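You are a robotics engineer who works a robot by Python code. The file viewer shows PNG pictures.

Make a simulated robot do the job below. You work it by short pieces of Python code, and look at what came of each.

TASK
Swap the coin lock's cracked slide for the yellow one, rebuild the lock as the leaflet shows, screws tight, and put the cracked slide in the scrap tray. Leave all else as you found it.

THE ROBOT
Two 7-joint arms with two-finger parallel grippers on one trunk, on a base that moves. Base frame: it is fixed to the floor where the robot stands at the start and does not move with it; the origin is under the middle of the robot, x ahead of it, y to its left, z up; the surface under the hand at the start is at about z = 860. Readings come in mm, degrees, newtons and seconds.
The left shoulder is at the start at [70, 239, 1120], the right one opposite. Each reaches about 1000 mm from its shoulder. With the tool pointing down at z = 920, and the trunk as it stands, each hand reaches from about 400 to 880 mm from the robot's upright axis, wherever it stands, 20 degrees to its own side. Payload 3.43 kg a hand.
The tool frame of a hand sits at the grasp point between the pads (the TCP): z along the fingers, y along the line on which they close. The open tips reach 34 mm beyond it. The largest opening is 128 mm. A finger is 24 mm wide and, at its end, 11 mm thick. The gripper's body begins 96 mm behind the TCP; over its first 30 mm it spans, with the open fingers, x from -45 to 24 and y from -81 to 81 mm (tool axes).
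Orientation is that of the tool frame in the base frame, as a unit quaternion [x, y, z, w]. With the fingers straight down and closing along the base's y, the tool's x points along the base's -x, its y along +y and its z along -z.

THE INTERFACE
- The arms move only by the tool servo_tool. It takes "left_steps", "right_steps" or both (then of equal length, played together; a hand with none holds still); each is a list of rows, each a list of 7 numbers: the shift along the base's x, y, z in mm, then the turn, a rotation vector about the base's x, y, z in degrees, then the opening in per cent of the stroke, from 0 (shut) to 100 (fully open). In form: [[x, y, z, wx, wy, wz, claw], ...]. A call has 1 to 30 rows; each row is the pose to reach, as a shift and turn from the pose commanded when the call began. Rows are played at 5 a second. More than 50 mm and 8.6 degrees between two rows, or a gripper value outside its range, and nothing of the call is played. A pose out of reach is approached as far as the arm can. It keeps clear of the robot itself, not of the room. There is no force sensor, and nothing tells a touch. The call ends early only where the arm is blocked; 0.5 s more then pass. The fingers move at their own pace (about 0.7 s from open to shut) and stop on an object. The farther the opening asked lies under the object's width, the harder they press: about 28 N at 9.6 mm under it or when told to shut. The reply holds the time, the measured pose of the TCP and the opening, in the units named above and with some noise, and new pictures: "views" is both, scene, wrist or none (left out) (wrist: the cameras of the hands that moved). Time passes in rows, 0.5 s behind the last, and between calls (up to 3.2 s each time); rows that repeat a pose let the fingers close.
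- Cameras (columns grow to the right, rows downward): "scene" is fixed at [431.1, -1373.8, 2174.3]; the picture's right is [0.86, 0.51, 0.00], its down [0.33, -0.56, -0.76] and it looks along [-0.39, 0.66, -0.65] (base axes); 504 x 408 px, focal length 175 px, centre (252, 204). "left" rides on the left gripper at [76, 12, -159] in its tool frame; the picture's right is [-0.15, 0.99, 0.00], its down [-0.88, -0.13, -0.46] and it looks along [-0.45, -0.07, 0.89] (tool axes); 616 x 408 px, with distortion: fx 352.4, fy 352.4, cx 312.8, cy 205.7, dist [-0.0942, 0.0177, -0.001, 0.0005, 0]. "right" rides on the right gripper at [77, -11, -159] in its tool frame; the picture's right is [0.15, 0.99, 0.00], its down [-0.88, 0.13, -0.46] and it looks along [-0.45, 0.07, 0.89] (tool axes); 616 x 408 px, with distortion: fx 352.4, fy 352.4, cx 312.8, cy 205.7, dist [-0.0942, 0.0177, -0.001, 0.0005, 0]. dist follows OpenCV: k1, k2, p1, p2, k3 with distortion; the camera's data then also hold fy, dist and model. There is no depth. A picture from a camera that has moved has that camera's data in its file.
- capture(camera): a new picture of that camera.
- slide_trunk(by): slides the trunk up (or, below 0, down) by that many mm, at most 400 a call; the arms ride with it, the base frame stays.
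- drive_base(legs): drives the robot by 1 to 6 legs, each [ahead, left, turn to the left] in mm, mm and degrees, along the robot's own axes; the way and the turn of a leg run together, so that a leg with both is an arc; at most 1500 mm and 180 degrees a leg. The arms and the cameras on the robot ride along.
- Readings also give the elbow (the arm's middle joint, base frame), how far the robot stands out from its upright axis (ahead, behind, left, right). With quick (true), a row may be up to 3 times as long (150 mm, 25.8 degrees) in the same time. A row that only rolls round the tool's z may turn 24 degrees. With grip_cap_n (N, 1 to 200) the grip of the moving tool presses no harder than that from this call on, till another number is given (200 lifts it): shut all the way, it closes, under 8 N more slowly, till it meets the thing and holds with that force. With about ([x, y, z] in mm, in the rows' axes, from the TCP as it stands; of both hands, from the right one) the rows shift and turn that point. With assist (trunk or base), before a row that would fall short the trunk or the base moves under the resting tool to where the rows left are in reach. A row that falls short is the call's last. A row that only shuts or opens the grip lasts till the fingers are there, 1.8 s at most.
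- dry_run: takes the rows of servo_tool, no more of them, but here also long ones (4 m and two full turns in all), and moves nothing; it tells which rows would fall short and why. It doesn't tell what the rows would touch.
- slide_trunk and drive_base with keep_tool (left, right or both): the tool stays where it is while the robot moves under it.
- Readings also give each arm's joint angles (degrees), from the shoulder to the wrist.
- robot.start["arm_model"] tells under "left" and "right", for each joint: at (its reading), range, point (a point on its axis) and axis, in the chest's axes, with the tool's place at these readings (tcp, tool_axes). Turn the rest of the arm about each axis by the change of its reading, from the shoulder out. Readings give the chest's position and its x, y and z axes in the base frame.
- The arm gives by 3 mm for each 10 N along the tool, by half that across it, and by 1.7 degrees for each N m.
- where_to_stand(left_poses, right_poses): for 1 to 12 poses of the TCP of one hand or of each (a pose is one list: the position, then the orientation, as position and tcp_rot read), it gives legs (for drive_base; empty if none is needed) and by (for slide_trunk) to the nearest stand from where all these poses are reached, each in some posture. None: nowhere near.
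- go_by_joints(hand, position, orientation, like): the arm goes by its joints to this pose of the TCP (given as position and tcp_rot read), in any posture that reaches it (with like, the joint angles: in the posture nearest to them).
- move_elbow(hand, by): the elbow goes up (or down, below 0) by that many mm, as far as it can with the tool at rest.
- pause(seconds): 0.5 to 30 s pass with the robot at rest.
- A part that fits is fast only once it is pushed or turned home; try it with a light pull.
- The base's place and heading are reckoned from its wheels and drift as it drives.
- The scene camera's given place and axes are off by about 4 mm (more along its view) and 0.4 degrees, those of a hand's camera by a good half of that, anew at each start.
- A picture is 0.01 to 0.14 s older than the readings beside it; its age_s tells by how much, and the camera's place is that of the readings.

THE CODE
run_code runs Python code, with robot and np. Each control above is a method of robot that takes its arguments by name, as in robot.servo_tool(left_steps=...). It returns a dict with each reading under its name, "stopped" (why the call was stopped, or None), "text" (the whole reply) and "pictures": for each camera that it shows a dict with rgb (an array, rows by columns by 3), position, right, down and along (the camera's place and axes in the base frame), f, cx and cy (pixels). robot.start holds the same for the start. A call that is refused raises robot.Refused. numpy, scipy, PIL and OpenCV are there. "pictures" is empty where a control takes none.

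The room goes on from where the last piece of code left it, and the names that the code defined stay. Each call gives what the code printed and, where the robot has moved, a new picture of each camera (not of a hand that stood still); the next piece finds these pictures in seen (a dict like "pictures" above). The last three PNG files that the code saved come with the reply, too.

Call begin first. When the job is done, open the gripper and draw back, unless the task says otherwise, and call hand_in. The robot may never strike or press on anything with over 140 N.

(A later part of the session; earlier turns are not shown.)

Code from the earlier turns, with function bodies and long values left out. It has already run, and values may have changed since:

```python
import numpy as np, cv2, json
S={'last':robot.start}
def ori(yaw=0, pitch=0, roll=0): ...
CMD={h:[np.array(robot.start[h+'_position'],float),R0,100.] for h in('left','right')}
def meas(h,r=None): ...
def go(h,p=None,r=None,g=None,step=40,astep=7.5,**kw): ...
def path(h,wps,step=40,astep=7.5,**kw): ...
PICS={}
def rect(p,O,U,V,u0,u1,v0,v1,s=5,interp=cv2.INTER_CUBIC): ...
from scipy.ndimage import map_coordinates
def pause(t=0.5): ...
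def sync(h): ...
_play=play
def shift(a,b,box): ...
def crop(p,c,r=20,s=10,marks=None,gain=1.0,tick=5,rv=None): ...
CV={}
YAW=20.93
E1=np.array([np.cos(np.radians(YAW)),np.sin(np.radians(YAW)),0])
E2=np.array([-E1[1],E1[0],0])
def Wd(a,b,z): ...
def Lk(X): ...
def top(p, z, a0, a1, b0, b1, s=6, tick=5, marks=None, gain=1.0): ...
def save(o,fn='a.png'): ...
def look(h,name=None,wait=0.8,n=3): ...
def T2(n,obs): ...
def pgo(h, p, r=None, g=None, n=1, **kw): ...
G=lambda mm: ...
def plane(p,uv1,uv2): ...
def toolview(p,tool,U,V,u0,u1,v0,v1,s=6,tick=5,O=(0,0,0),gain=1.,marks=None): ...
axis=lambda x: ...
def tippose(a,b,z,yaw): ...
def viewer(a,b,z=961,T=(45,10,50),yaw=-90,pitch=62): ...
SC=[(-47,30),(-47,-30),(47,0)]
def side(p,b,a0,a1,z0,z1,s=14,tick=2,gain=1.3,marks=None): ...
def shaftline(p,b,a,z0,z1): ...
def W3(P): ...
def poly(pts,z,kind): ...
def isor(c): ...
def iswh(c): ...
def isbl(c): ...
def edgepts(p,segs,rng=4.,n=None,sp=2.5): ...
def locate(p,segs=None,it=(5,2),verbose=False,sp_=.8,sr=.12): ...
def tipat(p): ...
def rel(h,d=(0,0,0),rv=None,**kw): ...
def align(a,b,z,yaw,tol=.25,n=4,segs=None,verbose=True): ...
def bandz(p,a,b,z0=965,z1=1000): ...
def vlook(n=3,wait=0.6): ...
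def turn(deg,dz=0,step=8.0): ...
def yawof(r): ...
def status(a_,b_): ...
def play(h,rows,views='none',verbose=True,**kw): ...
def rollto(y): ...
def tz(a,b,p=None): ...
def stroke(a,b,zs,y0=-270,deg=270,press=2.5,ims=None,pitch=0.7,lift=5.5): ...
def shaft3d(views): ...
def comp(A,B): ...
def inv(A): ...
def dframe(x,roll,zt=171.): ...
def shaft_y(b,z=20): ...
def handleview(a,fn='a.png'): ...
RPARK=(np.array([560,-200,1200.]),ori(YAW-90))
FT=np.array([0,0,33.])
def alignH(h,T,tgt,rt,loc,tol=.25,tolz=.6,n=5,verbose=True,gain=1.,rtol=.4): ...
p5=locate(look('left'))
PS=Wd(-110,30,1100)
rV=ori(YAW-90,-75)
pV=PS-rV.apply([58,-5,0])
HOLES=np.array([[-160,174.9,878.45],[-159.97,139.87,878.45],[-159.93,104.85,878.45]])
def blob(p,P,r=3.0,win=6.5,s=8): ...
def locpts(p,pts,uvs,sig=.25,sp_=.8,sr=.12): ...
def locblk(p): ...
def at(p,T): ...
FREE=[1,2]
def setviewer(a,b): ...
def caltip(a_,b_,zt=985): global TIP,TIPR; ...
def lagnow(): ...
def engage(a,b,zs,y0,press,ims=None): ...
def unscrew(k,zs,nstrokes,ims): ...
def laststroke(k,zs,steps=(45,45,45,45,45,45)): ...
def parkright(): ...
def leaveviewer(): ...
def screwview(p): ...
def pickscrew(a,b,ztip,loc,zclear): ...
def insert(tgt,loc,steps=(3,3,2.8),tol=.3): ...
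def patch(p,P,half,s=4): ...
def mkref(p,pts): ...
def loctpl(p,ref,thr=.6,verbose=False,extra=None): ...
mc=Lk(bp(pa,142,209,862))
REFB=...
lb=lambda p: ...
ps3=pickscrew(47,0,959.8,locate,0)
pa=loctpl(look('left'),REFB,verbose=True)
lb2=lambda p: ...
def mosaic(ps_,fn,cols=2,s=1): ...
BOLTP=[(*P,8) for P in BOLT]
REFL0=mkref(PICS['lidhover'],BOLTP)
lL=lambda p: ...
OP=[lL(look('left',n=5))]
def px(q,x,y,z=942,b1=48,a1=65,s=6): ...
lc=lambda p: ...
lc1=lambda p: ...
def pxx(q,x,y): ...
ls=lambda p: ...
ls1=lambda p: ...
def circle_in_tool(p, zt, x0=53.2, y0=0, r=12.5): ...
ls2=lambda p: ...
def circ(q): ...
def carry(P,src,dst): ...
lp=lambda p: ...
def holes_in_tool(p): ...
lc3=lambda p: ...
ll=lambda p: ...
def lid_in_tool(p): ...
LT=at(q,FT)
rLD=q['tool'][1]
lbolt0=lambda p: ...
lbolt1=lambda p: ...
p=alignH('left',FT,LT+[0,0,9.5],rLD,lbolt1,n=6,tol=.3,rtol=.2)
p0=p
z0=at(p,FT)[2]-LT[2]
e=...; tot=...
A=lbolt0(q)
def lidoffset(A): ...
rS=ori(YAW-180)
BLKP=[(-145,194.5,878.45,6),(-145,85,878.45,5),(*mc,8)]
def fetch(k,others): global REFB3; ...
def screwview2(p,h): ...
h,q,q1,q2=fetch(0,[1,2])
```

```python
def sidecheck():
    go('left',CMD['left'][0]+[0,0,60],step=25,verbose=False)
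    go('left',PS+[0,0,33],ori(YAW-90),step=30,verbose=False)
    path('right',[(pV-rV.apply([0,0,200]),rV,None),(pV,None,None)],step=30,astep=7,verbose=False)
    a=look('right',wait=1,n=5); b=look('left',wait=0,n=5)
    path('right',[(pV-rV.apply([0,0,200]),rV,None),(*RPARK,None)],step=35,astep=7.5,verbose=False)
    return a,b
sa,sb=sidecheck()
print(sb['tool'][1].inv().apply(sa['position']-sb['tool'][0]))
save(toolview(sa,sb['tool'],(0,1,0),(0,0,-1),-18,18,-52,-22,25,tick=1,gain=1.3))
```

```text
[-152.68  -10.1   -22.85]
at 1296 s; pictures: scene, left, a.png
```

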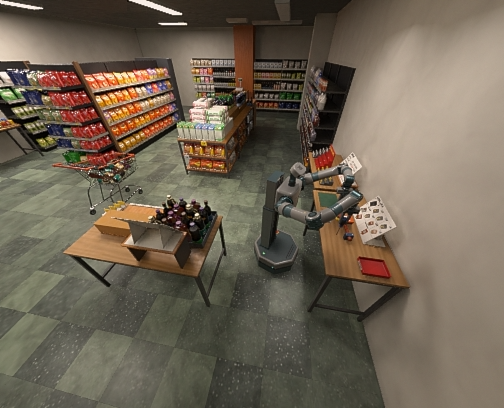

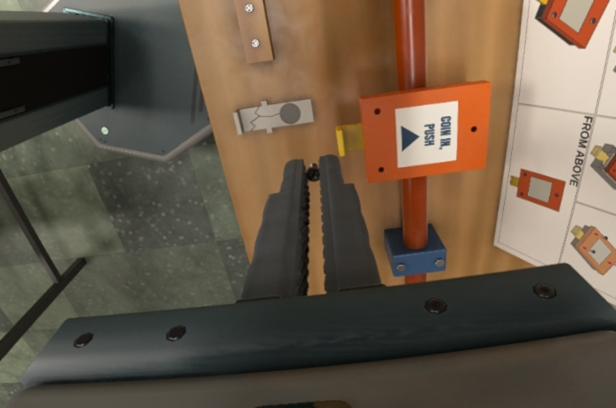

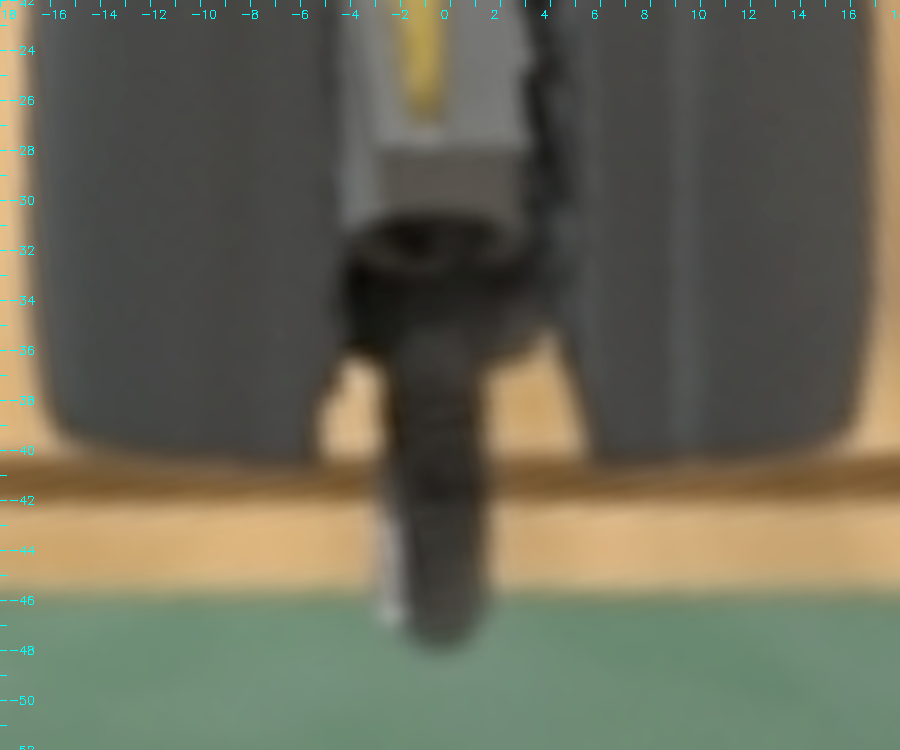

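```python
SE=np.array([2.05,0.05,45.2]); rS=ori(YAW-180)
path('left',[(Wd(-49,30,1050),rS,None),(Wd(-49,30,958.06+45.2+18),rS,None)],step=25,verbose=False)
p=locate(look('left')); print(blob(p,np.array([-47,30,958.06]),3.0),blob(p,np.array([-47,-30,958.06]),3.0))
ok=insert(np.array([-46.95,29.9,958.06]),locate,steps=(3,2.5,2.5,2))
```

```text
(array([-46.78,  30.15, 958.06]), np.float64(3.2970063550834703), np.float64(1.0)) (array([-46.78, -29.78, 958.06]), np.float64(4.359973996392642), np.float64(1.0))
err [-0.23 -0.19 -0.32] 82
[ 0.07  0.52 -0.79] 8.2
[ 0.1  -0.03 -3.49] 8.2
[ 0.16  0.15 -5.41] 8.2
[ 0.49 -0.33 -7.47] 7.7
at 1315 s; pictures: scene, left, a.png
```

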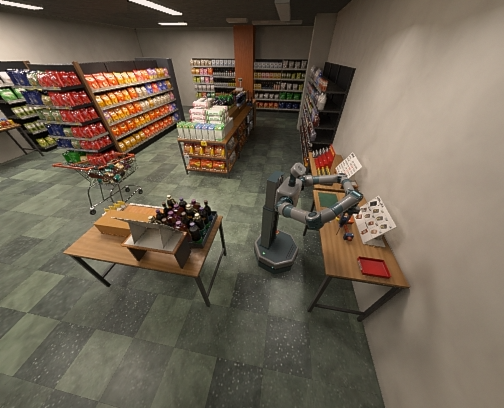

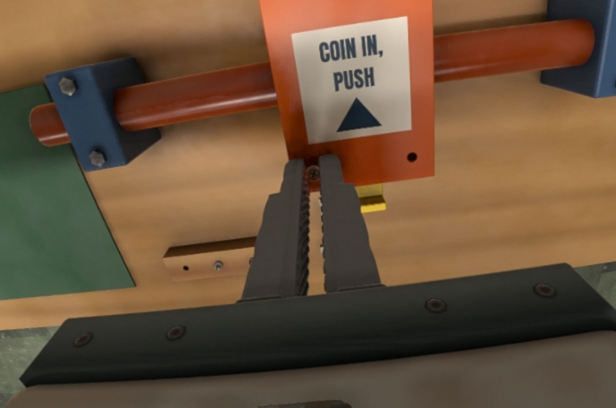

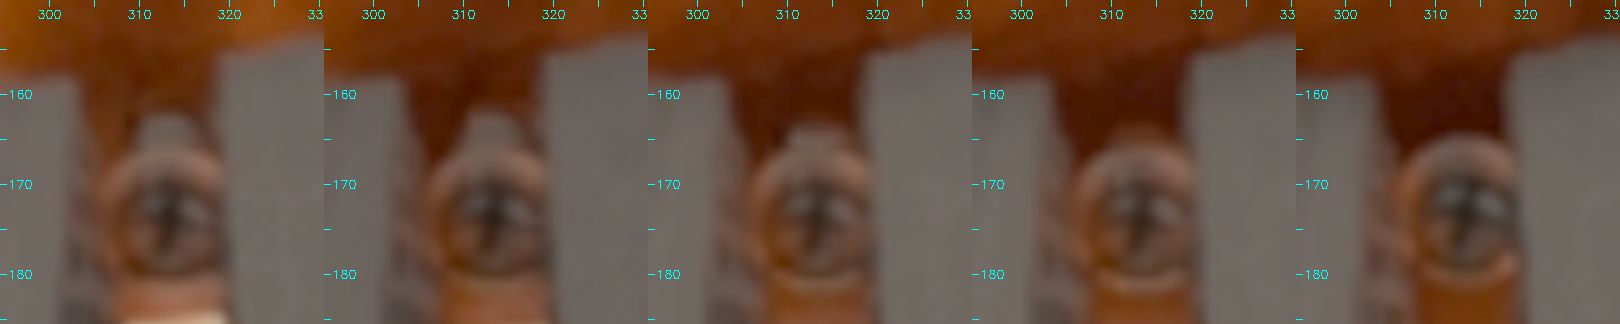

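```python
go('left',g=G(18),verbose=False); pause(.5); rel('left',(0,0,15),step=5)
go('left',Wd(-75,30,1012),ori(YAW-180,-18),100,verbose=False); t1=locate(look('left',n=5))
go('left',Wd(-100,120,1070),ori(YAW-120),verbose=False)
setviewer(-47,30); v=vlook()
mosaic([top(t1,964.6,-55,-39,22,38,28,tick=1,gain=1.4,marks=[(-47,30)]),side(v,30,-55,-39,954,970,28,tick=1)],'a.png')
```

```text
at 1326 s; pictures: scene, left, a.png
```

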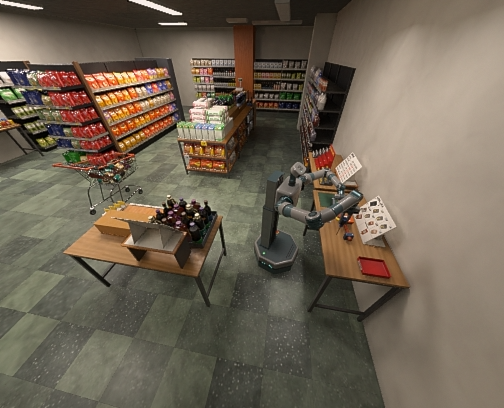

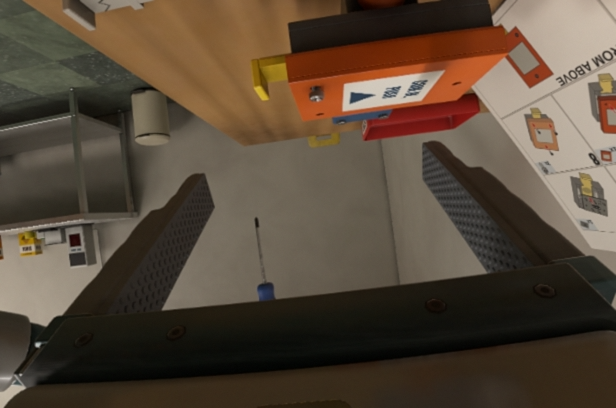

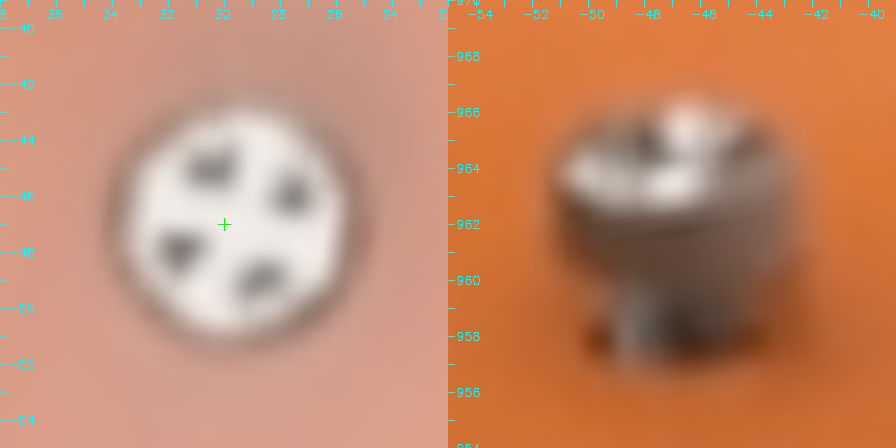

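```python
CROSS={0:-22}
leaveviewer()
def fetch(k,others):
    path('left',[(Wd(-100,100,1050),ori(YAW-120),G(18)),(Wd(*HOLES[k][:2],1000),rS,None),(Wd(*HOLES[k][:2],33+893),rS,None)],step=30,verbose=False)
    global FREE
    FREE=[j for j in range(3) if j!=k and j not in others]
    p=look('left'); p=loctpl(p,mkref(pa,BLKP)+[(HOLES[j],6,REFB[0][2]) for j in FREE],verbose=True)
    ref=mkref(p,BLKP+[(*HOLES[j][:2],882,7) for j in others]+[(*HOLES[j],5) for j in FREE]); l3=lambda p:loctpl(p,ref)
    p=alignH('left',FT,(HOLES[k][0]+.5,HOLES[k][1],886),rS,l3,tol=.4,n=4,verbose=False); print(p['err'],p['n'])
    rel('left',(p['err'][0]*.5,0,-5.5+p['err'][2]),step=3); q=l3(look('left')); z=at(q,FT)[2]; print('tips',at(q,FT)-HOLES[k])
    for i in range(4):
        rel('left',(0,0,-1.5)); q=l3(look('left')); z1=at(q,FT)[2]; print('tips',at(q,FT)-HOLES[k])
        if z-z1<.4 and z1-HOLES[k][2]<3.2: break
        z=z1
    rel('left',(0,0,1.2))
    go('left',g=0,grip_cap_n=10,verbose=False); q1=l3(look('left',wait=1.2)); print(meas('left')[2],at(q1,FT)-HOLES[k])
    rel('left',(0,0,14),step=1.5); rel('left',(0,0,20),step=5); q2=look('left',n=5); print(meas('left')[2])
    return q,q1,q2
SREF=sb
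q,q1,q2=fetch(2,[1])
sa,sb=sidecheck()
mosaic([np.vstack([screwview2(SREF,-0.6),screwview2(sb,-0.6)]),toolview(sa,sb['tool'],(0,1,0),(0,0,-1),-12,12,-52,-27,25,tick=1,gain=1.3)],'a.png')
```

```text
[ 1.06 -0.17 -0.16 -0.02 -0.    0.03] [(0.83, [-0.23, -0.52]), (0.52, None), (0.98, [0.12, 0.27]), (0.98, [0.08, 0.32])]
[0.05 0.24 0.06] 5
tips [0.38 0.02 2.54]
tips [ 0.39 -0.14  2.24]
8.0 [0.92 0.11 2.67]
8.1
at 1363 s; pictures: scene, left, a.png
```

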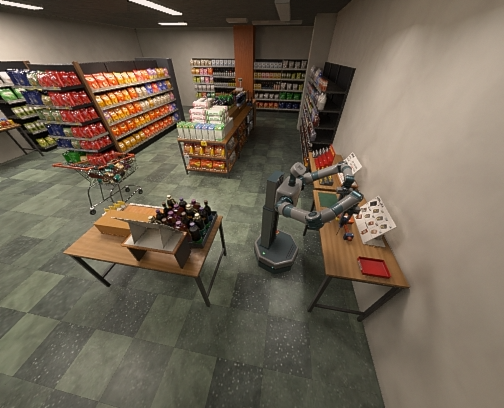

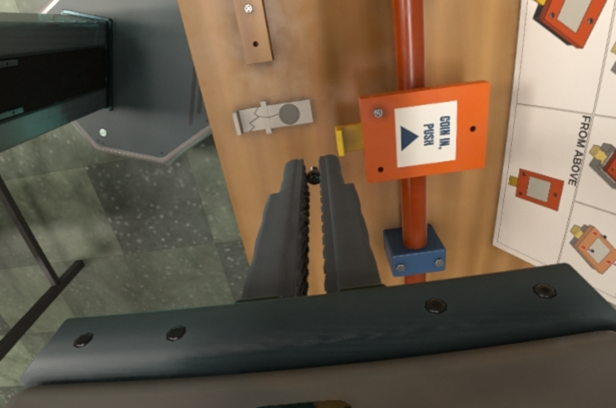

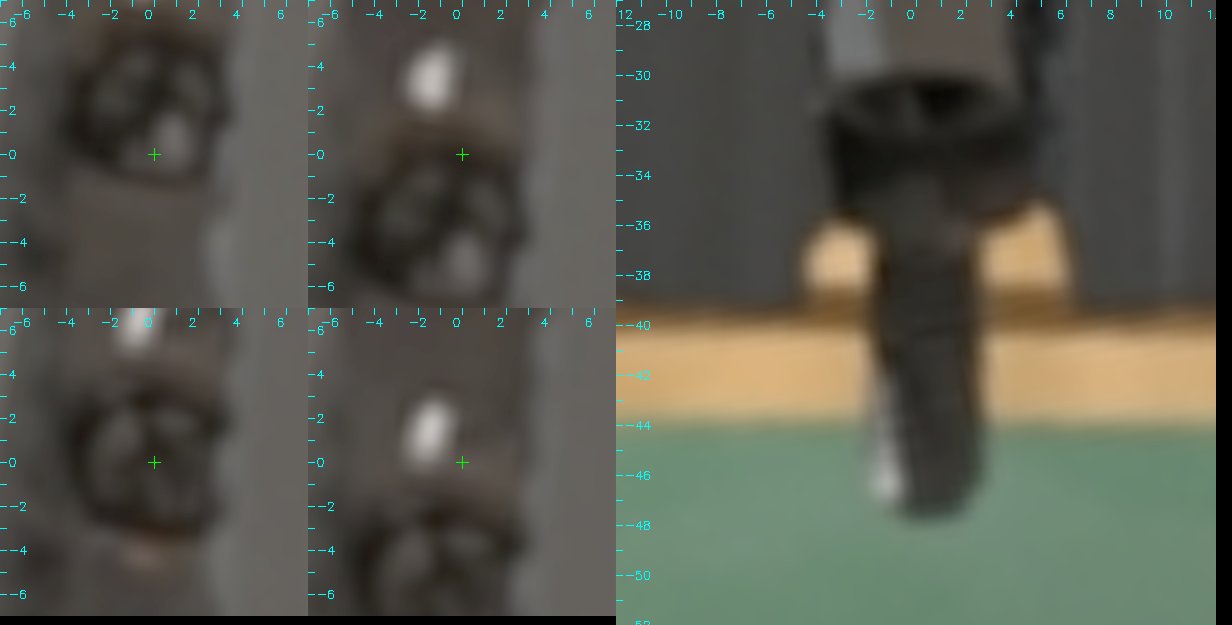

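```python
SE=np.array([-0.05,0.1,45.2])
path('left',[(Wd(-47,-30,1050),rS,None),(Wd(-47,-30,958.06+45.2+18),rS,None)],step=25,verbose=False)
p=locate(look('left')); print(blob(p,np.array([-47,-30,958.06]),3.0)); save(screwview2(p,-0.6),'b.png')
ok=insert(np.array([-46.85,-29.95,958.06]),locate,steps=(3,2.5,2.5,2))
```

```text
(array([-46.78, -29.85, 958.06]), np.float64(3.0308833181463797), np.float64(1.0))
err [0.03 0.1  0.3 ] 82
[-0.32  0.89 -0.26] 8.1
[-0.33  0.83 -1.98] 8.1
[-0.34  0.84 -2.04] 8.1
[-0.34  0.51 -2.17] 8.1
at 1378 s; pictures: scene, left, b.png, a.png
```

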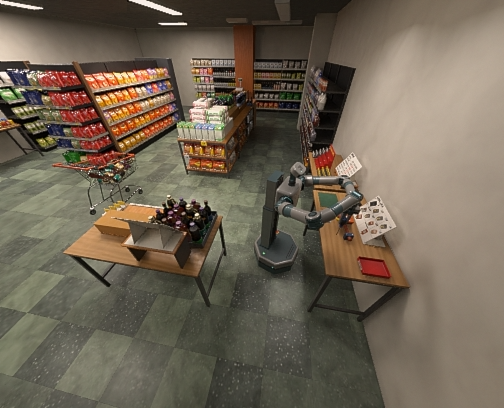

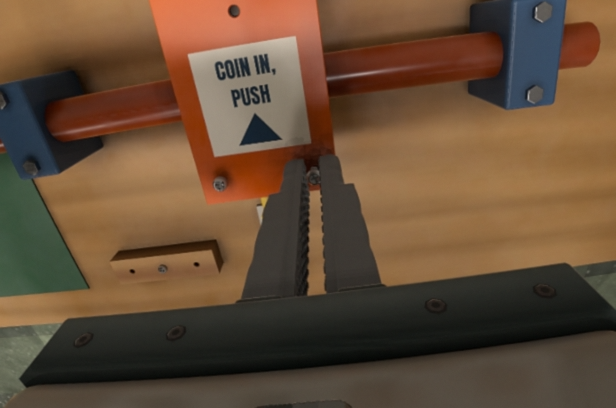

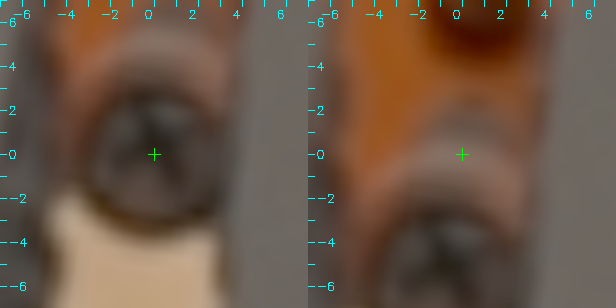

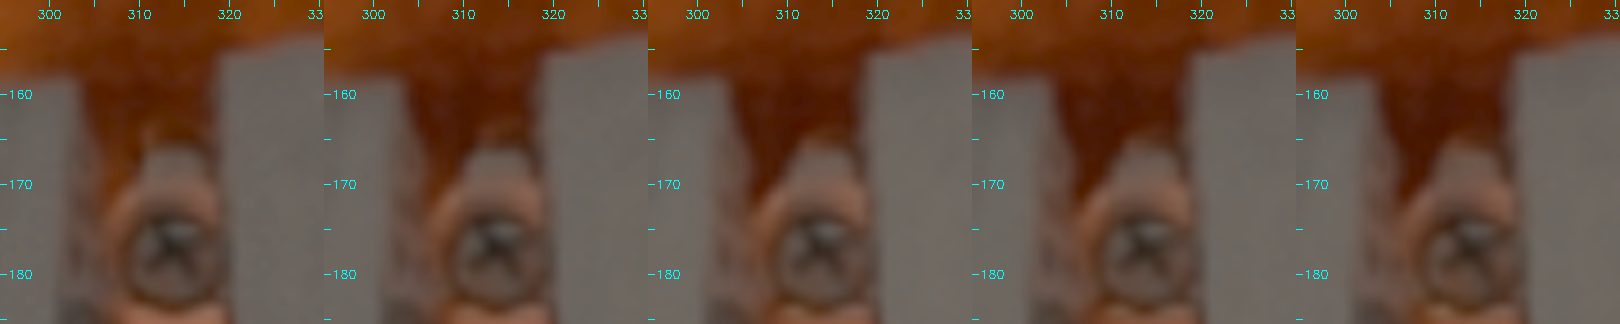

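```python
def descend(tgt,loc,zend,step=1.5,tol=.4,maxit=25):
    q=loc(look('left')); e=at(q,SE)-tgt; ims=[]; press=0
    for i in range(maxit):
        if e[2]<=zend+.4: break
        if np.linalg.norm(e[:2])>tol and e[2]>-4.5 and press<1.0:
            rel('left',(-e[0]*.7,-e[1]*.7,0)); d=0
        else:
            d=min(step,e[2]-zend+.2); c=[-x*.6 if abs(x)>.25 else 0 for x in e[:2]]; rel('left',(c[0],c[1],-d),step=1.5)
        q=loc(look('left',n=2,wait=.6)); e2=at(q,SE)-tgt; press=max(0,press+d-(e[2]-e2[2])); e=e2; print(e,'press %.1f'%press,meas('left')[2]); ims.append(crop(q,(313,170),13,9,gain=1.6))
        if press>2.2: print('blocked'); rel('left',(0,0,press)); break
        if abs(meas('left')[2]-8.15)>.35: print('width changed'); break
    if ims: mosaic(ims[-6:],'a.png',len(ims[-6:]))
    return e
rel('left',(0,0,7.5),step=2); tg=np.array([-46.85,-29.95,958.06])
q=locate(look('left')); print(at(q,SE)-tg); save(screwview2(q,-0.6),'b.png')
e=descend(tg,locate,-7.5)
```

```text
[-0.26  0.7  -0.49]
[-0.26  0.68 -0.52] press 0.0 8.1
[-0.26  0.68 -0.56] press 0.0 8.1
[-0.31  0.02 -0.4 ] press 0.2 8.1
[ 0.51  0.14 -1.97] press 0.1 8.1
[ 0.51  0.18 -1.92] press 0.1 8.1
[-0.29 -0.92 -1.82] press 0.2 8.1
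[-0.31 -0.06 -1.75] press 0.3 8.1
[ 0.14  0.17 -2.03] press 1.5 8.1
[ 0.12  0.19 -2.14] press 2.9 8.1
blocked
at 1390 s; pictures: scene, b.png, a.png
```

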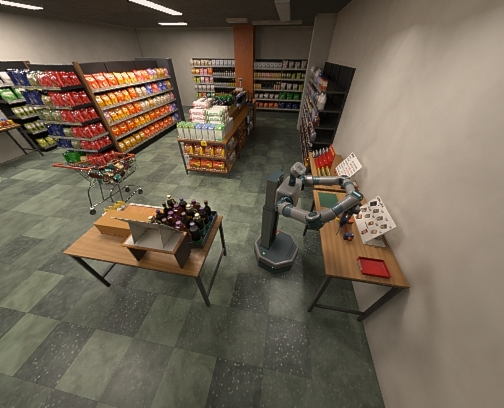

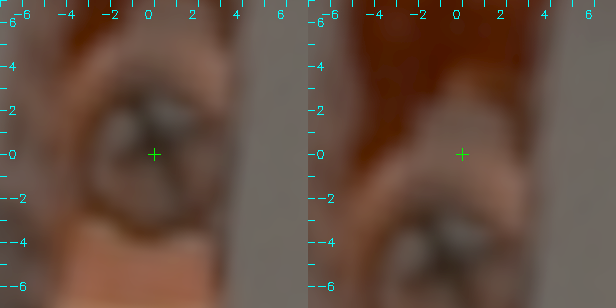

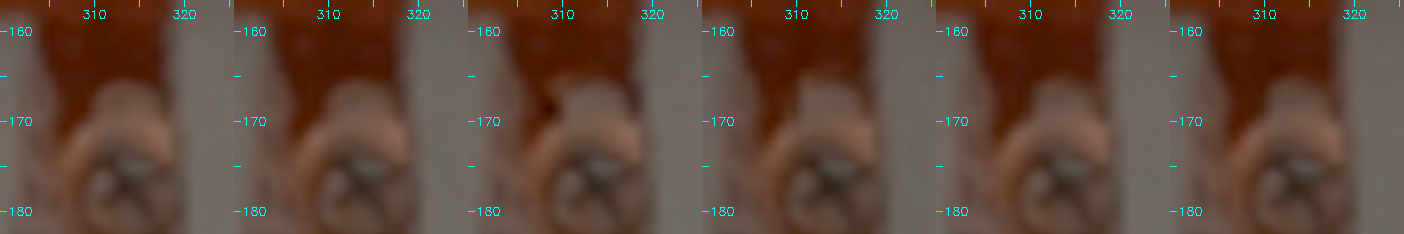

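```python
rel('left',(0,0,6),step=2); rel('left',(0,0,16),step=5)
q=look('left',n=5); A=loctpl(q,mkref(OP[4],BOLTP),verbose=True); print(lidoffset(A))
B=locate(q); print(at(A,SE),at(B,SE))
go('left',Wd(-105,-40,1030),rS,verbose=False); q=look('left',n=6); B2=locate(q)
print(Lk(B2['position']))
mosaic([top(B2,z,-54,-40,-37,-23,28,tick=1,gain=2,marks=[(-47,-30)]) for z in(958.06,955)]+[screwview2(B2,-.6)],'a.png',3)
```

```text
[ 0.84  0.37  0.52 -0.03 -0.05 -0.01] [(0.9, [0.16, 0.09]), (0.78, [-0.08, -0.04]), (0.89, [-0.05, 0.04]), (0.89, [0.01, -0.04])]
[array([-0.34,  0.69,  0.01]), array([-0.34,  0.69, -0.05]), array([-0.34,  0.69,  0.03])]
[-47.04 -29.36 977.91] [-46.71 -30.05 977.84]
[ -25.15  -49.89 1190.67]
at 1394 s; pictures: scene, left, a.png
```

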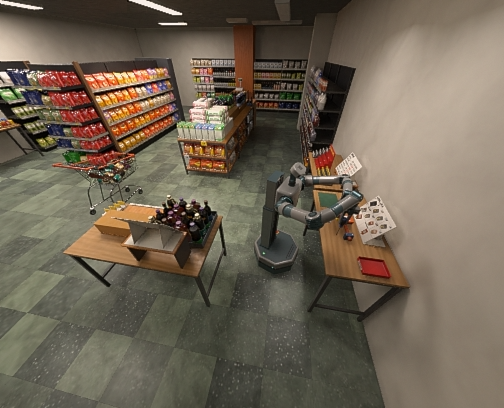

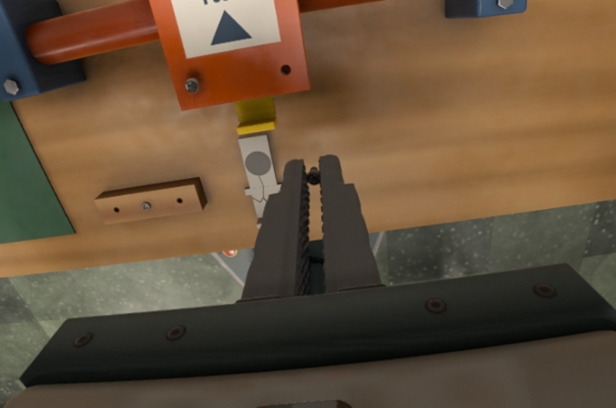

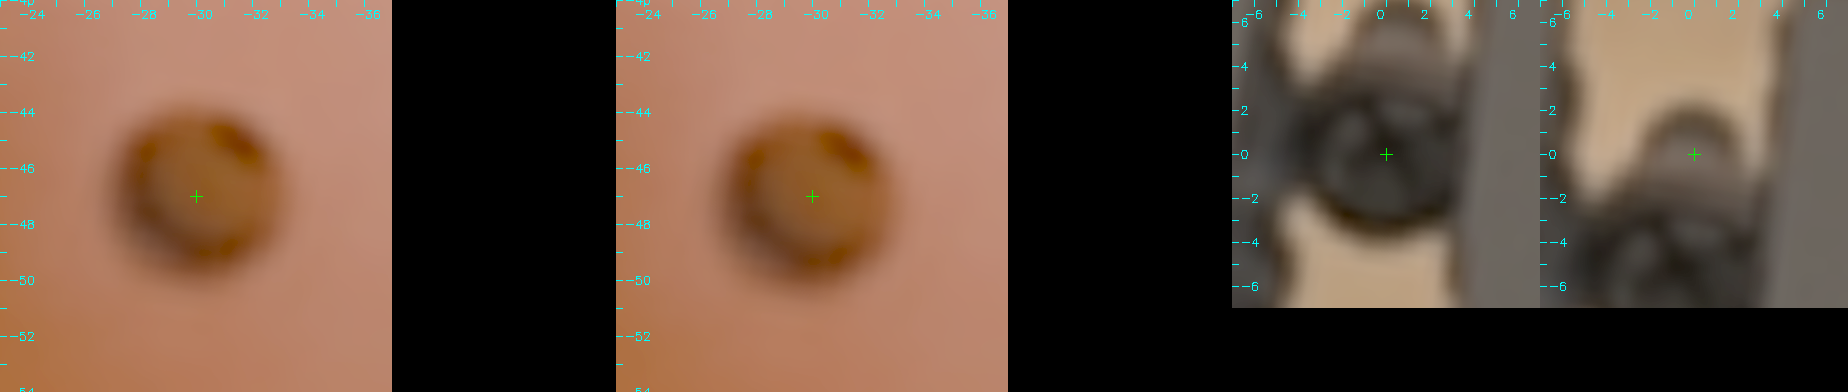

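```python
REFG=mkref(CV['left'][13],BOLTP)
path('left',[(Wd(-46.5,-30,1030),rS,None),(Wd(-46.5,-30,958.06+45.2+6),rS,None)],step=20,verbose=False)
q=look('left',n=5)
for rf in(REFG,mkref(OP[4],BOLTP),mkref(p5,BOLTP)):
    A=loctpl(q,rf,verbose=True); print(lidoffset(A))
```

```text
[ 0.18  0.8   0.12  0.01 -0.01  0.04] [(0.94, [0.09, -0.01]), (0.63, [-0.11, -0.03]), (0.9, [-0.01, -0.02])]
[array([-0.61,  0.95, -0.34]), array([-0.54,  0.95, -0.38]), array([-0.58,  1.07, -0.32])]
[ 0.33  0.82  0.4  -0.01 -0.01 -0.03] [(0.92, [0.19, 0.08]), (0.63, [-0.08, -0.05]), (0.93, [-0.03, 0.01])]
[array([-0.41,  0.89, -0.08]), array([-0.4 ,  0.89, -0.11]), array([-0.41,  0.91, -0.07])]
[ 0.19  0.66  0.4   0.05  0.   -0.03] [(0.5, None), (1.0, None), (0.82, [-0.0, -0.05])]
[array([-0.58,  0.85, -0.03]), array([-0.57,  0.85, -0.09]), array([-0.57,  0.87, -0.02])]
at 1397 s; pictures: scene, left
```

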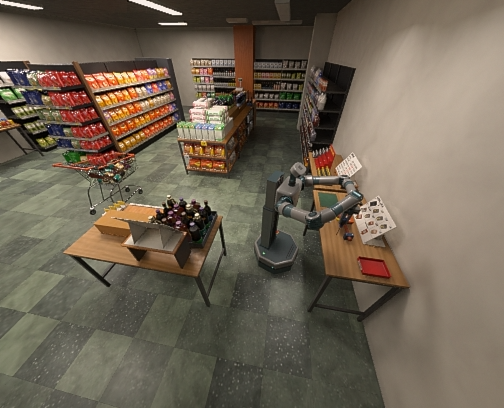

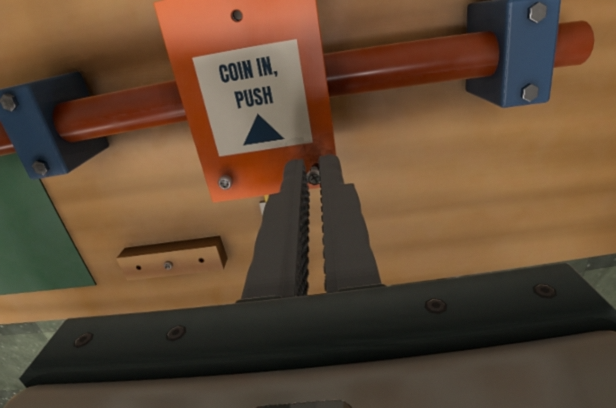

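```python
A=loctpl(q,mkref(OP[4],BOLTP)+REFG)
REFF=mkref(A,BOLTP+[(-160,175,878.45,5),(-160,104.85,878.45,5),(-145,194.5,878.45,6),(*mc,8)]); lf=lambda p:loctpl(p,REFF)
SE=np.array([-0.5,0.1,45.2]); post=np.array([-46.9,-29.9,958.06])
def st():
    q=look('left',n=3); A=lf(q); lo=lidoffset(A); e=at(A,SE)-post; print('screw',e,'lid',lo[1][:2],lo[0][:2],lo[2][:2],A['n'],meas('left')[2]); return e,lo,A
p=alignH('left',SE,post+[-0.35,0.7,1.0],rS,lf,tol=.3,n=5,verbose=False); e,lo,A=st()
rel('left',(0,0,-1.4-e[2]),step=1); e,lo,A=st()
for i in range(4):
    d=np.array([0.35,-0.7])-e[:2]
    if np.linalg.norm(d)<.3 or np.linalg.norm(lo[1][:2])<.25: break
    rel('left',(d[0]*.8,d[1]*.8,0)); e,lo,A=st()
```

```text
screw [-0.41  0.47  1.06] lid [-0.49  0.97] [-0.53  0.97] [-0.51  1.03] 7 8.1
screw [-0.88  0.4  -2.05] lid [-0.53  0.88] [-0.53  0.88] [-0.53  0.88] 6 8.1
screw [ 0.69 -0.82 -1.92] lid [-0.34  0.59] [-0.39  0.59] [-0.37  0.68] 7 8.1
screw [ 0.44  0.33 -1.69] lid [-0.14  0.69] [-0.2   0.69] [-0.17  0.79] 7 8.1
screw [ 0.38 -0.62 -1.65] lid [-0.15  0.66] [-0.21  0.66] [-0.18  0.75] 7 8.1
at 1408 s; pictures: scene, left
```

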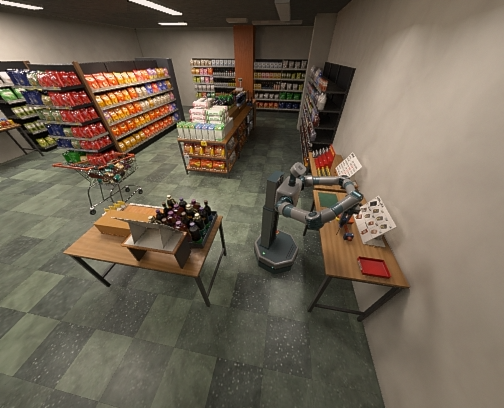

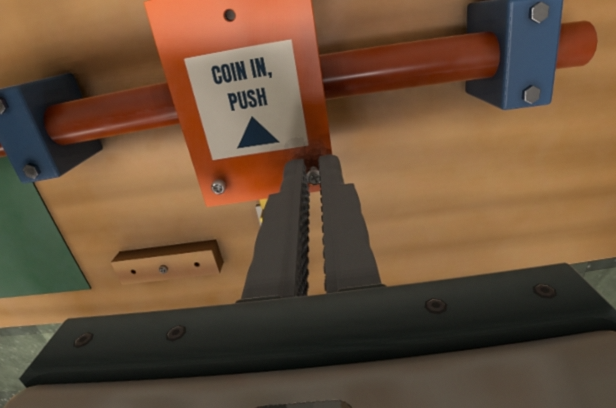

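```python
for i in range(3):
    if abs(lo[1][1])<.3: break
    rel('left',(0,-0.5,0)); e,lo,A=st()
e=descend(post,lf,-7.5,tol=.35)
st();
```

```text
screw [ 0.24 -1.62 -1.64] lid [ 0.02 -0.16] [-0.44 -0.16] [-0.21  0.56] 7 8.1
[-0.11 -0.57 -1.52] press 0.1 8.1
[-0.3  -0.47 -2.41] press 0.0 8.1
[ 0.47 -0.12 -2.36] press 0.0 8.1
[ 0.    0.53 -1.69] press 0.7 8.1
[-0.03 -0.31 -1.52] press 0.9 8.1
[ 0.22 -0.11 -3.1 ] press 0.8 8.1
[-0.13 -0.23 -4.21] press 1.2 8.1
[-0.27 -0.09 -6.19] press 0.7 8.1
[ 0.21  0.01 -7.78] press 0.6 8.0
screw [ 0.22  0.06 -7.76] lid [0.03 0.32] [-0.29  0.32] [-0.13  0.82] 7 8.0
at 1421 s; pictures: scene, left, a.png
```

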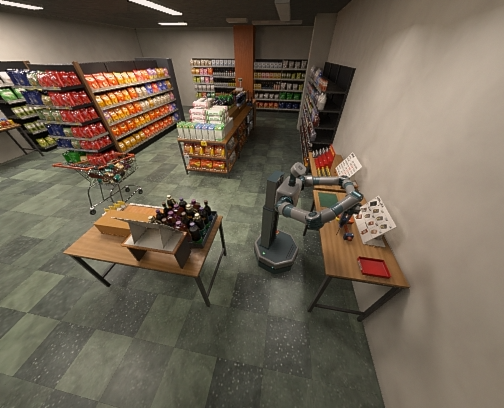

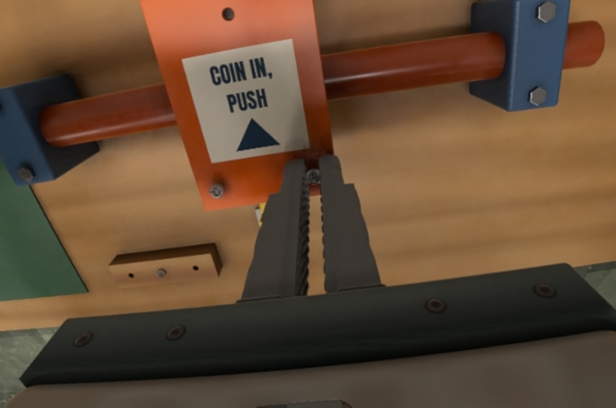

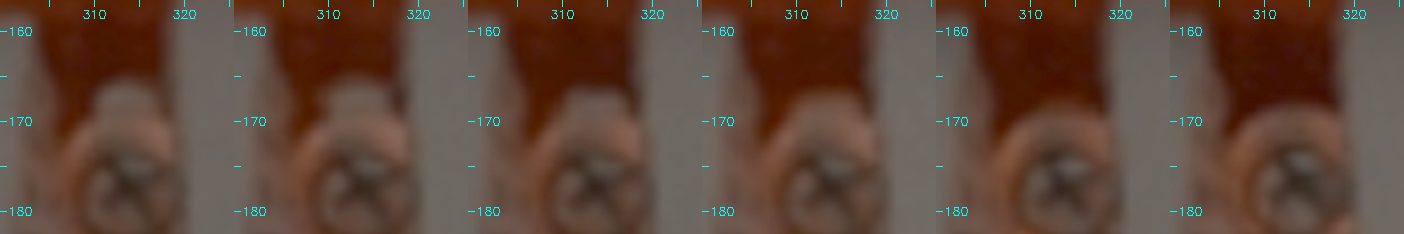

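```python
go('left',g=G(18),verbose=False); pause(.5); rel('left',(0,0,15),step=5)
go('left',Wd(-75,-30,1012),ori(YAW-180,-18),100,verbose=False); t2=locate(look('left',n=5))
mosaic([top(t2,964.6,-55,-39,b-8,b+8,24,tick=1,gain=1.2,marks=[(-47,b)]) for b in(30,-30)],'b.png')
go('left',Wd(-90,20,1050),rS,verbose=False)
q,q1,q2=fetch(1,[])
sa,sb=sidecheck()
go('left',Wd(-110,-10,1070),ori(YAW),verbose=False); q3=look('left',n=6)
mosaic([np.vstack([screwview2(B2,-0.6),screwview2(q3,-0.6)]),toolview(sa,sb['tool'],(0,1,0),(0,0,-1),-12,12,-52,-27,25,tick=1,gain=1.3)],'a.png')
```

```text
[ 0.31 -0.84 -1.19  0.06  0.03  0.  ] [(0.97, [0.07, 0.08]), (0.98, [-0.02, -0.06]), (0.99, [-0.01, -0.2]), (0.86, [0.04, 0.42]), (0.98, [-0.03, -0.1])]
[ 0.17 -0.13 -0.11] 5
tips [ 0.52 -0.64  2.28]
tips [ 0.52 -1.03  1.49]
tips [ 0.52 -1.07  1.49]
8.1 [ 1.31 -1.22  1.49]
8.1
at 1468 s; pictures: scene, left, b.png, a.png
```

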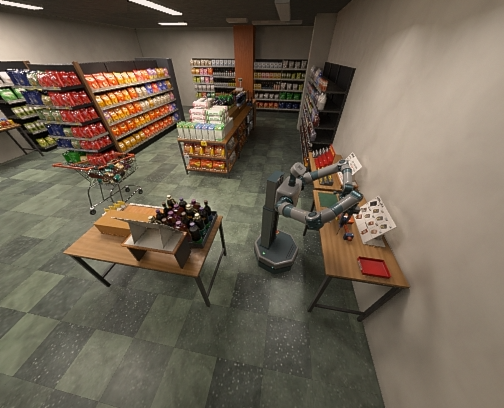

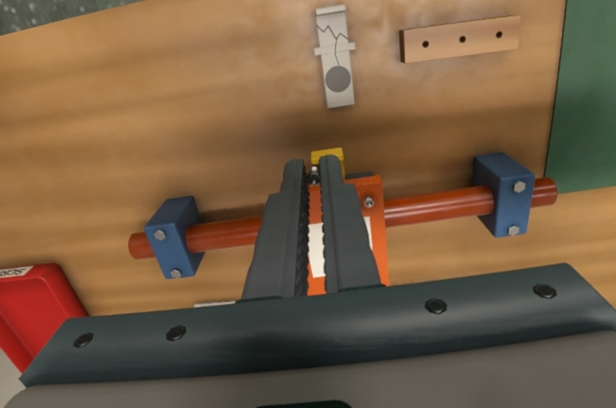

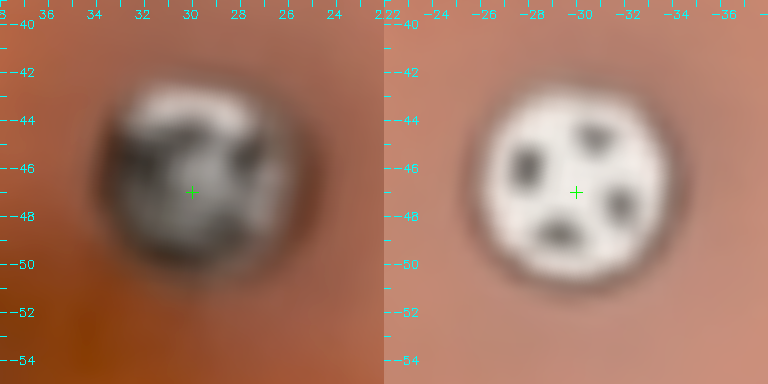

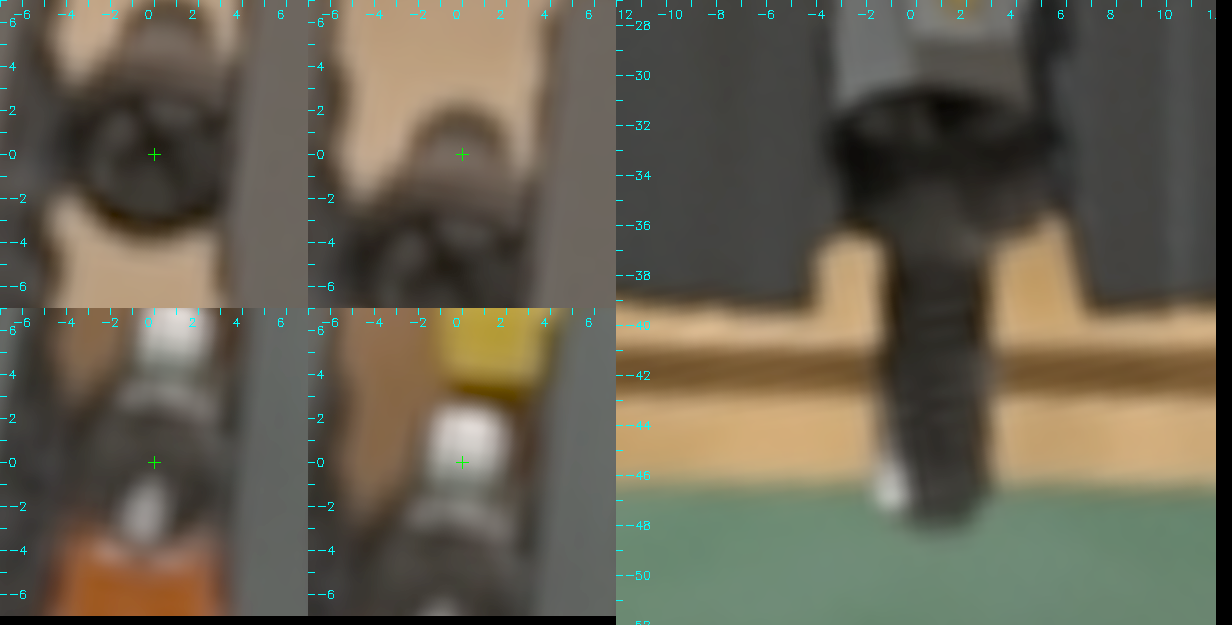

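```python
CROSS[1]=23
go('left',Wd(-105,-40,1030),ori(YAW-180),verbose=False); q3=look('left',n=6)
save(np.vstack([screwview2(B2,-0.6),screwview2(q3,-0.6)]),'a.png')
rS=ori(YAW)
path('left',[(Wd(-20,0,1040),ori(YAW-90),None),(Wd(47,0,1035),rS,None),(Wd(47,0,958.06+45.6+6),rS,None)],step=20,verbose=False)
q=look('left',n=5)
for rf in(REFL0,mkref(ps3[0],BOLTP),mkref(CV['left'][1],BOLTP)):
    A=loctpl(q,rf,verbose=True); print(lidoffset(A))
```

```text
TEXT: ['left hand out of reach, approached as far as the arm can: row 1 (row 1: joint 3, 7 at its end (1 is at the shoulder); short by 3.0 mm and 7.0 degrees)']
   !! off by [-4.92 11.42 18.1 ]
   TEXT: ['left hand out of reach, approached as far as the arm can: row 1 (row 1: joint 3, 7 at its end (1 is at the shoulder); short by 5.0 mm and 7.0 degrees)']
   !! off by [-130.9   -79.54   40.44]
no templates
[array([-0.56,  0.53, -0.69]), array([-0.39,  0.53, -0.7 ]), array([-0.47,  0.8 , -0.63])]
no templates
[array([-0.56,  0.53, -0.69]), array([-0.39,  0.53, -0.7 ]), array([-0.47,  0.8 , -0.63])]
no templates
[array([-0.56,  0.53, -0.69]), array([-0.39,  0.53, -0.7 ]), array([-0.47,  0.8 , -0.63])]
at 1474 s; pictures: scene, left, a.png
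```

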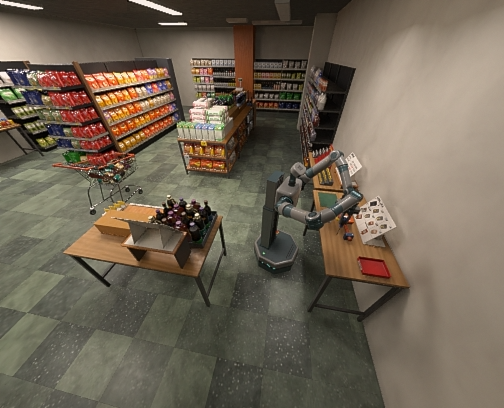

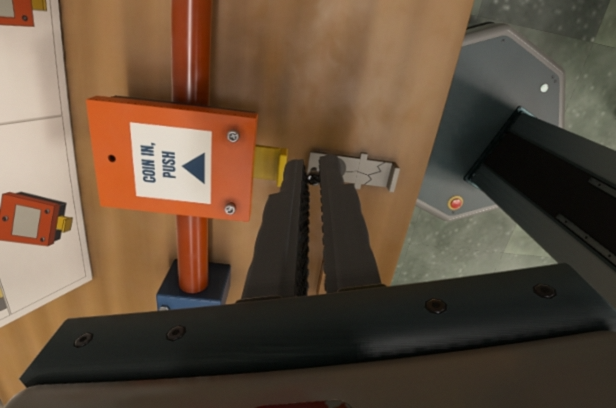

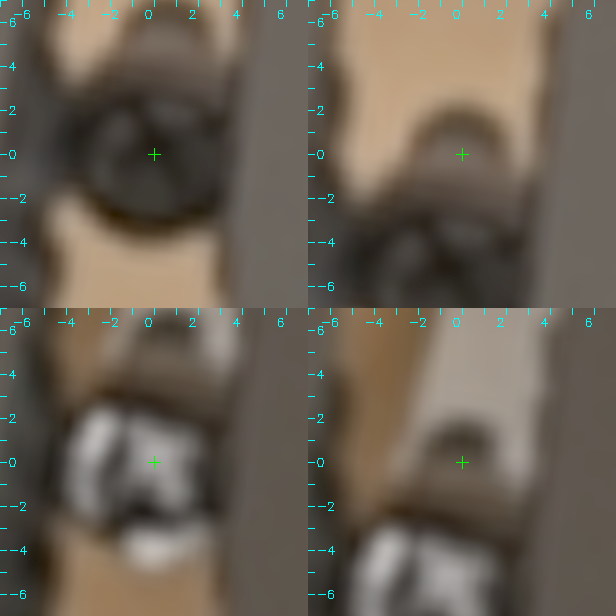

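```python
def play(h,rows,views='none',verbose=True,**kw):
    r=_play(h,rows,views,verbose,**kw)
    ex=[l for l in r['text'].split('\n') if not l.startswith(('time_s','left_','right_','trunk travel','robot x','stands out','chest ','left joints allow','right joints allow'))]
    p,q,w=meas(h)
    if ex or np.linalg.norm(p-CMD[h][0])>10:
        print('   TEXT:',ex,p-CMD[h][0]); pause(.7); sync(h); raise RuntimeError('short')
    return r
pause(.7); sync('left'); print(Lk(CMD['left'][0]),yawof(CMD['left'][1]),S['last']['left_joint angles'],S['last']['left_elbow'])
path('left',[(Wd(-105,-30,1045),ori(YAW),None),(Wd(-105,-40,1035),ori(YAW-90),None),(Wd(-105,-40,1030),ori(YAW-180),None)]); q3=look('left',n=6)
save(np.vstack([screwview2(B2,-0.6),screwview2(q3,-0.6)]),'a.png')
path('left',[(Wd(-20,0,1040),ori(YAW-90),None),(Wd(47,0,1035),rS,None),(Wd(47,0,958.06+45.6+6),rS,None)],step=20)
q=look('left',n=5)
for rf in(REFL0,mkref(ps3[0],BOLTP),mkref(CV['left'][1],BOLTP)):
    A=loctpl(q,rf,verbose=True); print(lidoffset(A))
```

```text
[-103.51  -27.38 1050.2 ] 106.34577537432159 [146.8, 6.4, -146.2, 108.5, 152.0, -50.0, 173.2] [326.2, 273.0, 1486.0]
left t 1484.1 pos [ 528.9   61.7 1030. ] err [ 1.48 -0.68  0.  ] rerr [0.14 0.49 0.39] w 8.1 J [108.6, 25.1, -94.1, 108.7, 107.4, -88.6, -75.9]
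left t 1491.0 pos [ 656.7  152.8 1009.8] err [ 1.6  -1.24  0.14] rerr [0.09 0.13 0.16] w 8.1 J [117.4, 26.1, -117.5, 88.3, 115.3, -77.3, 74.5]
[-0.25 -0.16  0.71  0.03  0.04 -0.03] [(0.92, [-0.13, 0.04]), (0.9, [0.12, -0.03]), (0.93, [-0.04, -0.08])]
[array([-0.38, -0.27, -0.21]), array([-0.2 , -0.27, -0.17]), array([-0.29,  0.01, -0.28])]
[-0.29  0.03  1.02 -0.01  0.02  0.04] [(0.98, [-0.02, 0.04]), (0.98, [-0.05, 0.06]), (0.98, [0.01, -0.06])]
[array([-0.38, -0.23,  0.09]), array([-0.13, -0.23,  0.15]), array([-0.26,  0.15,  0.02])]
[-0.26 -0.16  0.64  0.01  0.01  0.02] [(0.93, [-0.05, 0.01]), (0.93, [0.05, 0.04]), (0.96, [-0.0, -0.05])]
[array([-0.4 , -0.38, -0.3 ]), array([-0.17, -0.38, -0.24]), array([-0.29, -0.02, -0.36])]
at 1492 s; pictures: scene, left, a.png
```

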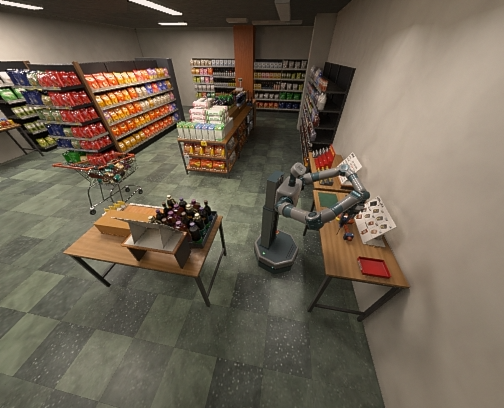

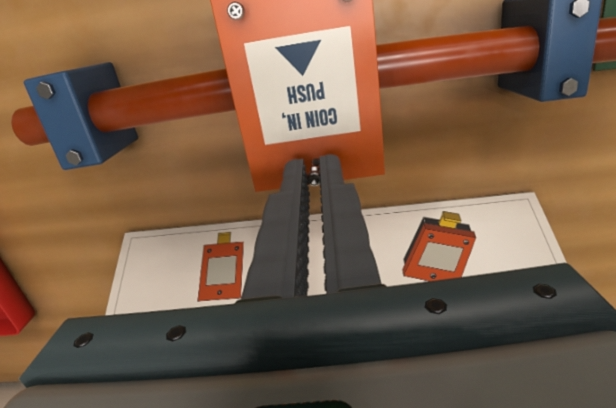

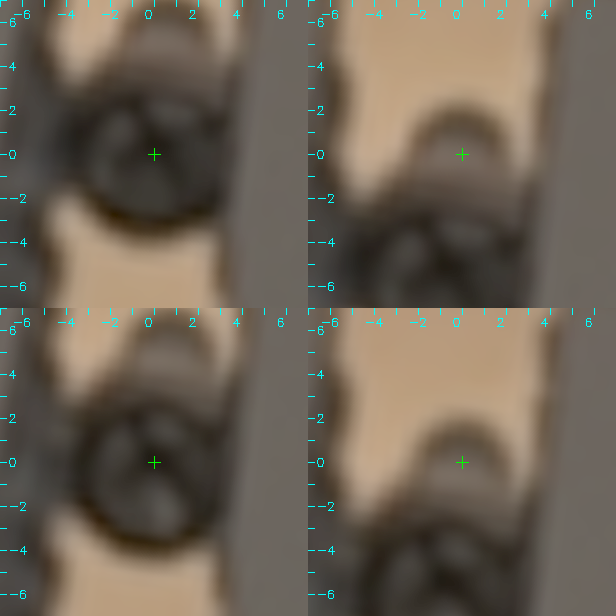

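```python
SE=np.array([-0.95,0.1,45.6]); post=np.array([47.0,-0.03,958.06])
REFF=mkref(ps3[0],BOLTP)+mkref(loctpl(q,mkref(ps3[0],BOLTP)),BOLTP); lf=lambda p:loctpl(p,REFF)
p=alignH('left',SE,post+[0,0,1.5],rS,lf,tol=.3,n=5,verbose=False); print(p['err'])
e=descend(post,lf,-7.7,tol=.35)
print(lidoffset(lf(look('left'))))
```

```text
[-0.13  0.21 -0.59]
[-0.03 -0.36  0.13] press 0.0 8.1
[ 0.01 -0.34  0.19] press 0.1 8.1
[-0.54  0.93 -1.44] press 0.0 8.1
[ 0.47  0.32 -2.45] press 0.0 8.1
[ 0.46  0.33 -2.39] press 0.1 8.1
[-0.5  -0.79 -1.34] press 1.1 8.1
[-0.01  0.53 -2.78] press 1.2 8.1
[-0.19 -0.34 -4.99] press 0.5 8.1
[-0.39 -0.21 -6.01] press 0.9 8.1
[-0.39 -0.05 -7.81] press 0.6 8.0
[array([-0.23, -0.32,  0.08]), array([-0.1 , -0.32,  0.12]), array([-0.16, -0.11, -0.03])]
at 1507 s; pictures: scene, left, a.png
```

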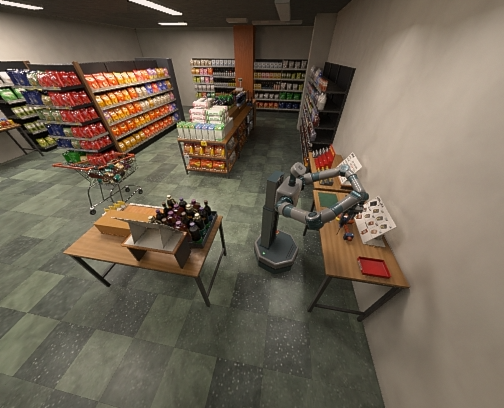

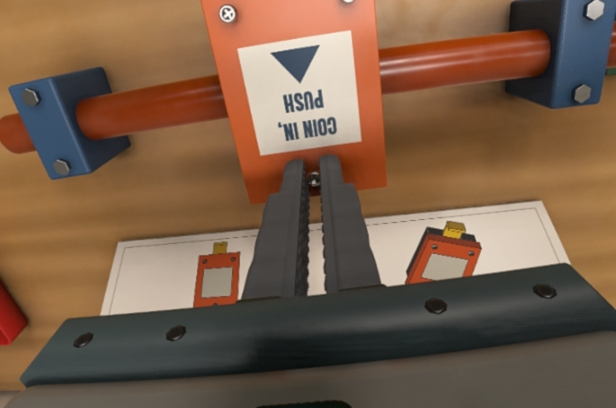

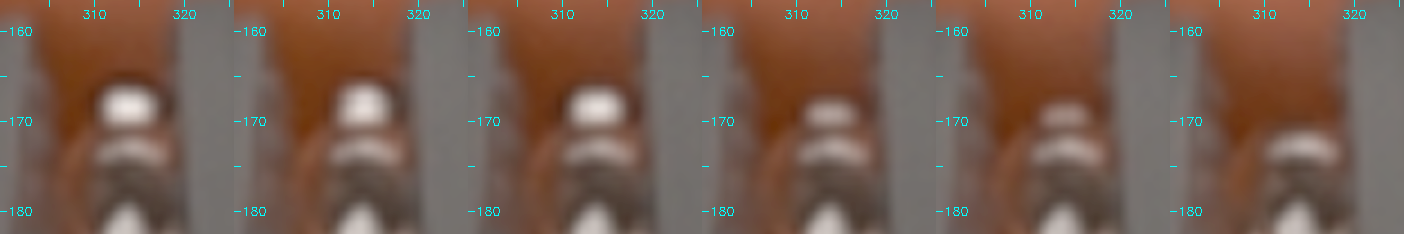

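```python
go('left',g=G(18),verbose=False); pause(.5); rel('left',(0,0,25),step=5)
def crossangle(p,a,b,z=964.6):
    s=12; im=rect(p,Wd(a,b,z),E1,E2,-6,6,-6,6,s).astype(np.float32).mean(2); th=np.linspace(0,2*np.pi,72,endpoint=False); best=None
    for x in np.arange(-1.2,1.21,.15):
        for y in np.arange(-1.2,1.21,.15):
            v=np.mean([map_coordinates(im,[(6-y-r*np.sin(th))*s,(6+x+r*np.cos(th))*s],order=1) for r in(1.8,2.1,2.4)],0); c=-(v*np.exp(4j*th)).mean()
            if best is None or abs(c)>best[0]: best=(abs(c),(np.degrees(np.angle(c))/4-45+45)%90-45,x,y)
    return np.round(best,2)
def readcross():
    out=[]
    path('left',[(Wd(19,0,1030),ori(YAW-90),100),(Wd(19,0,1020),ori(YAW-180,-18),None)],verbose=False)
    for a,b in (SC[2],SC[1],SC[0]):
        go('left',Wd(a-28,b,1014),ori(YAW-180,-18),verbose=False); out.append(locate(look('left',n=5)))
    return out[::-1]
TT=readcross()
for t,(a,b) in zip(TT,SC): print(crossangle(t,a,b))
mosaic([top(t,964.6,a-7,a+7,b-7,b+7,24,tick=1,marks=[(a,b)]) for t,(a,b) in zip(TT,SC)],'a.png',3)
```

```text
[ 26.5  -19.79   0.15  -0.15]
[25.82 24.2   0.15 -0.  ]
[28.18 30.43 -0.   -0.15]
at 1521 s; pictures: scene, left, a.png
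```

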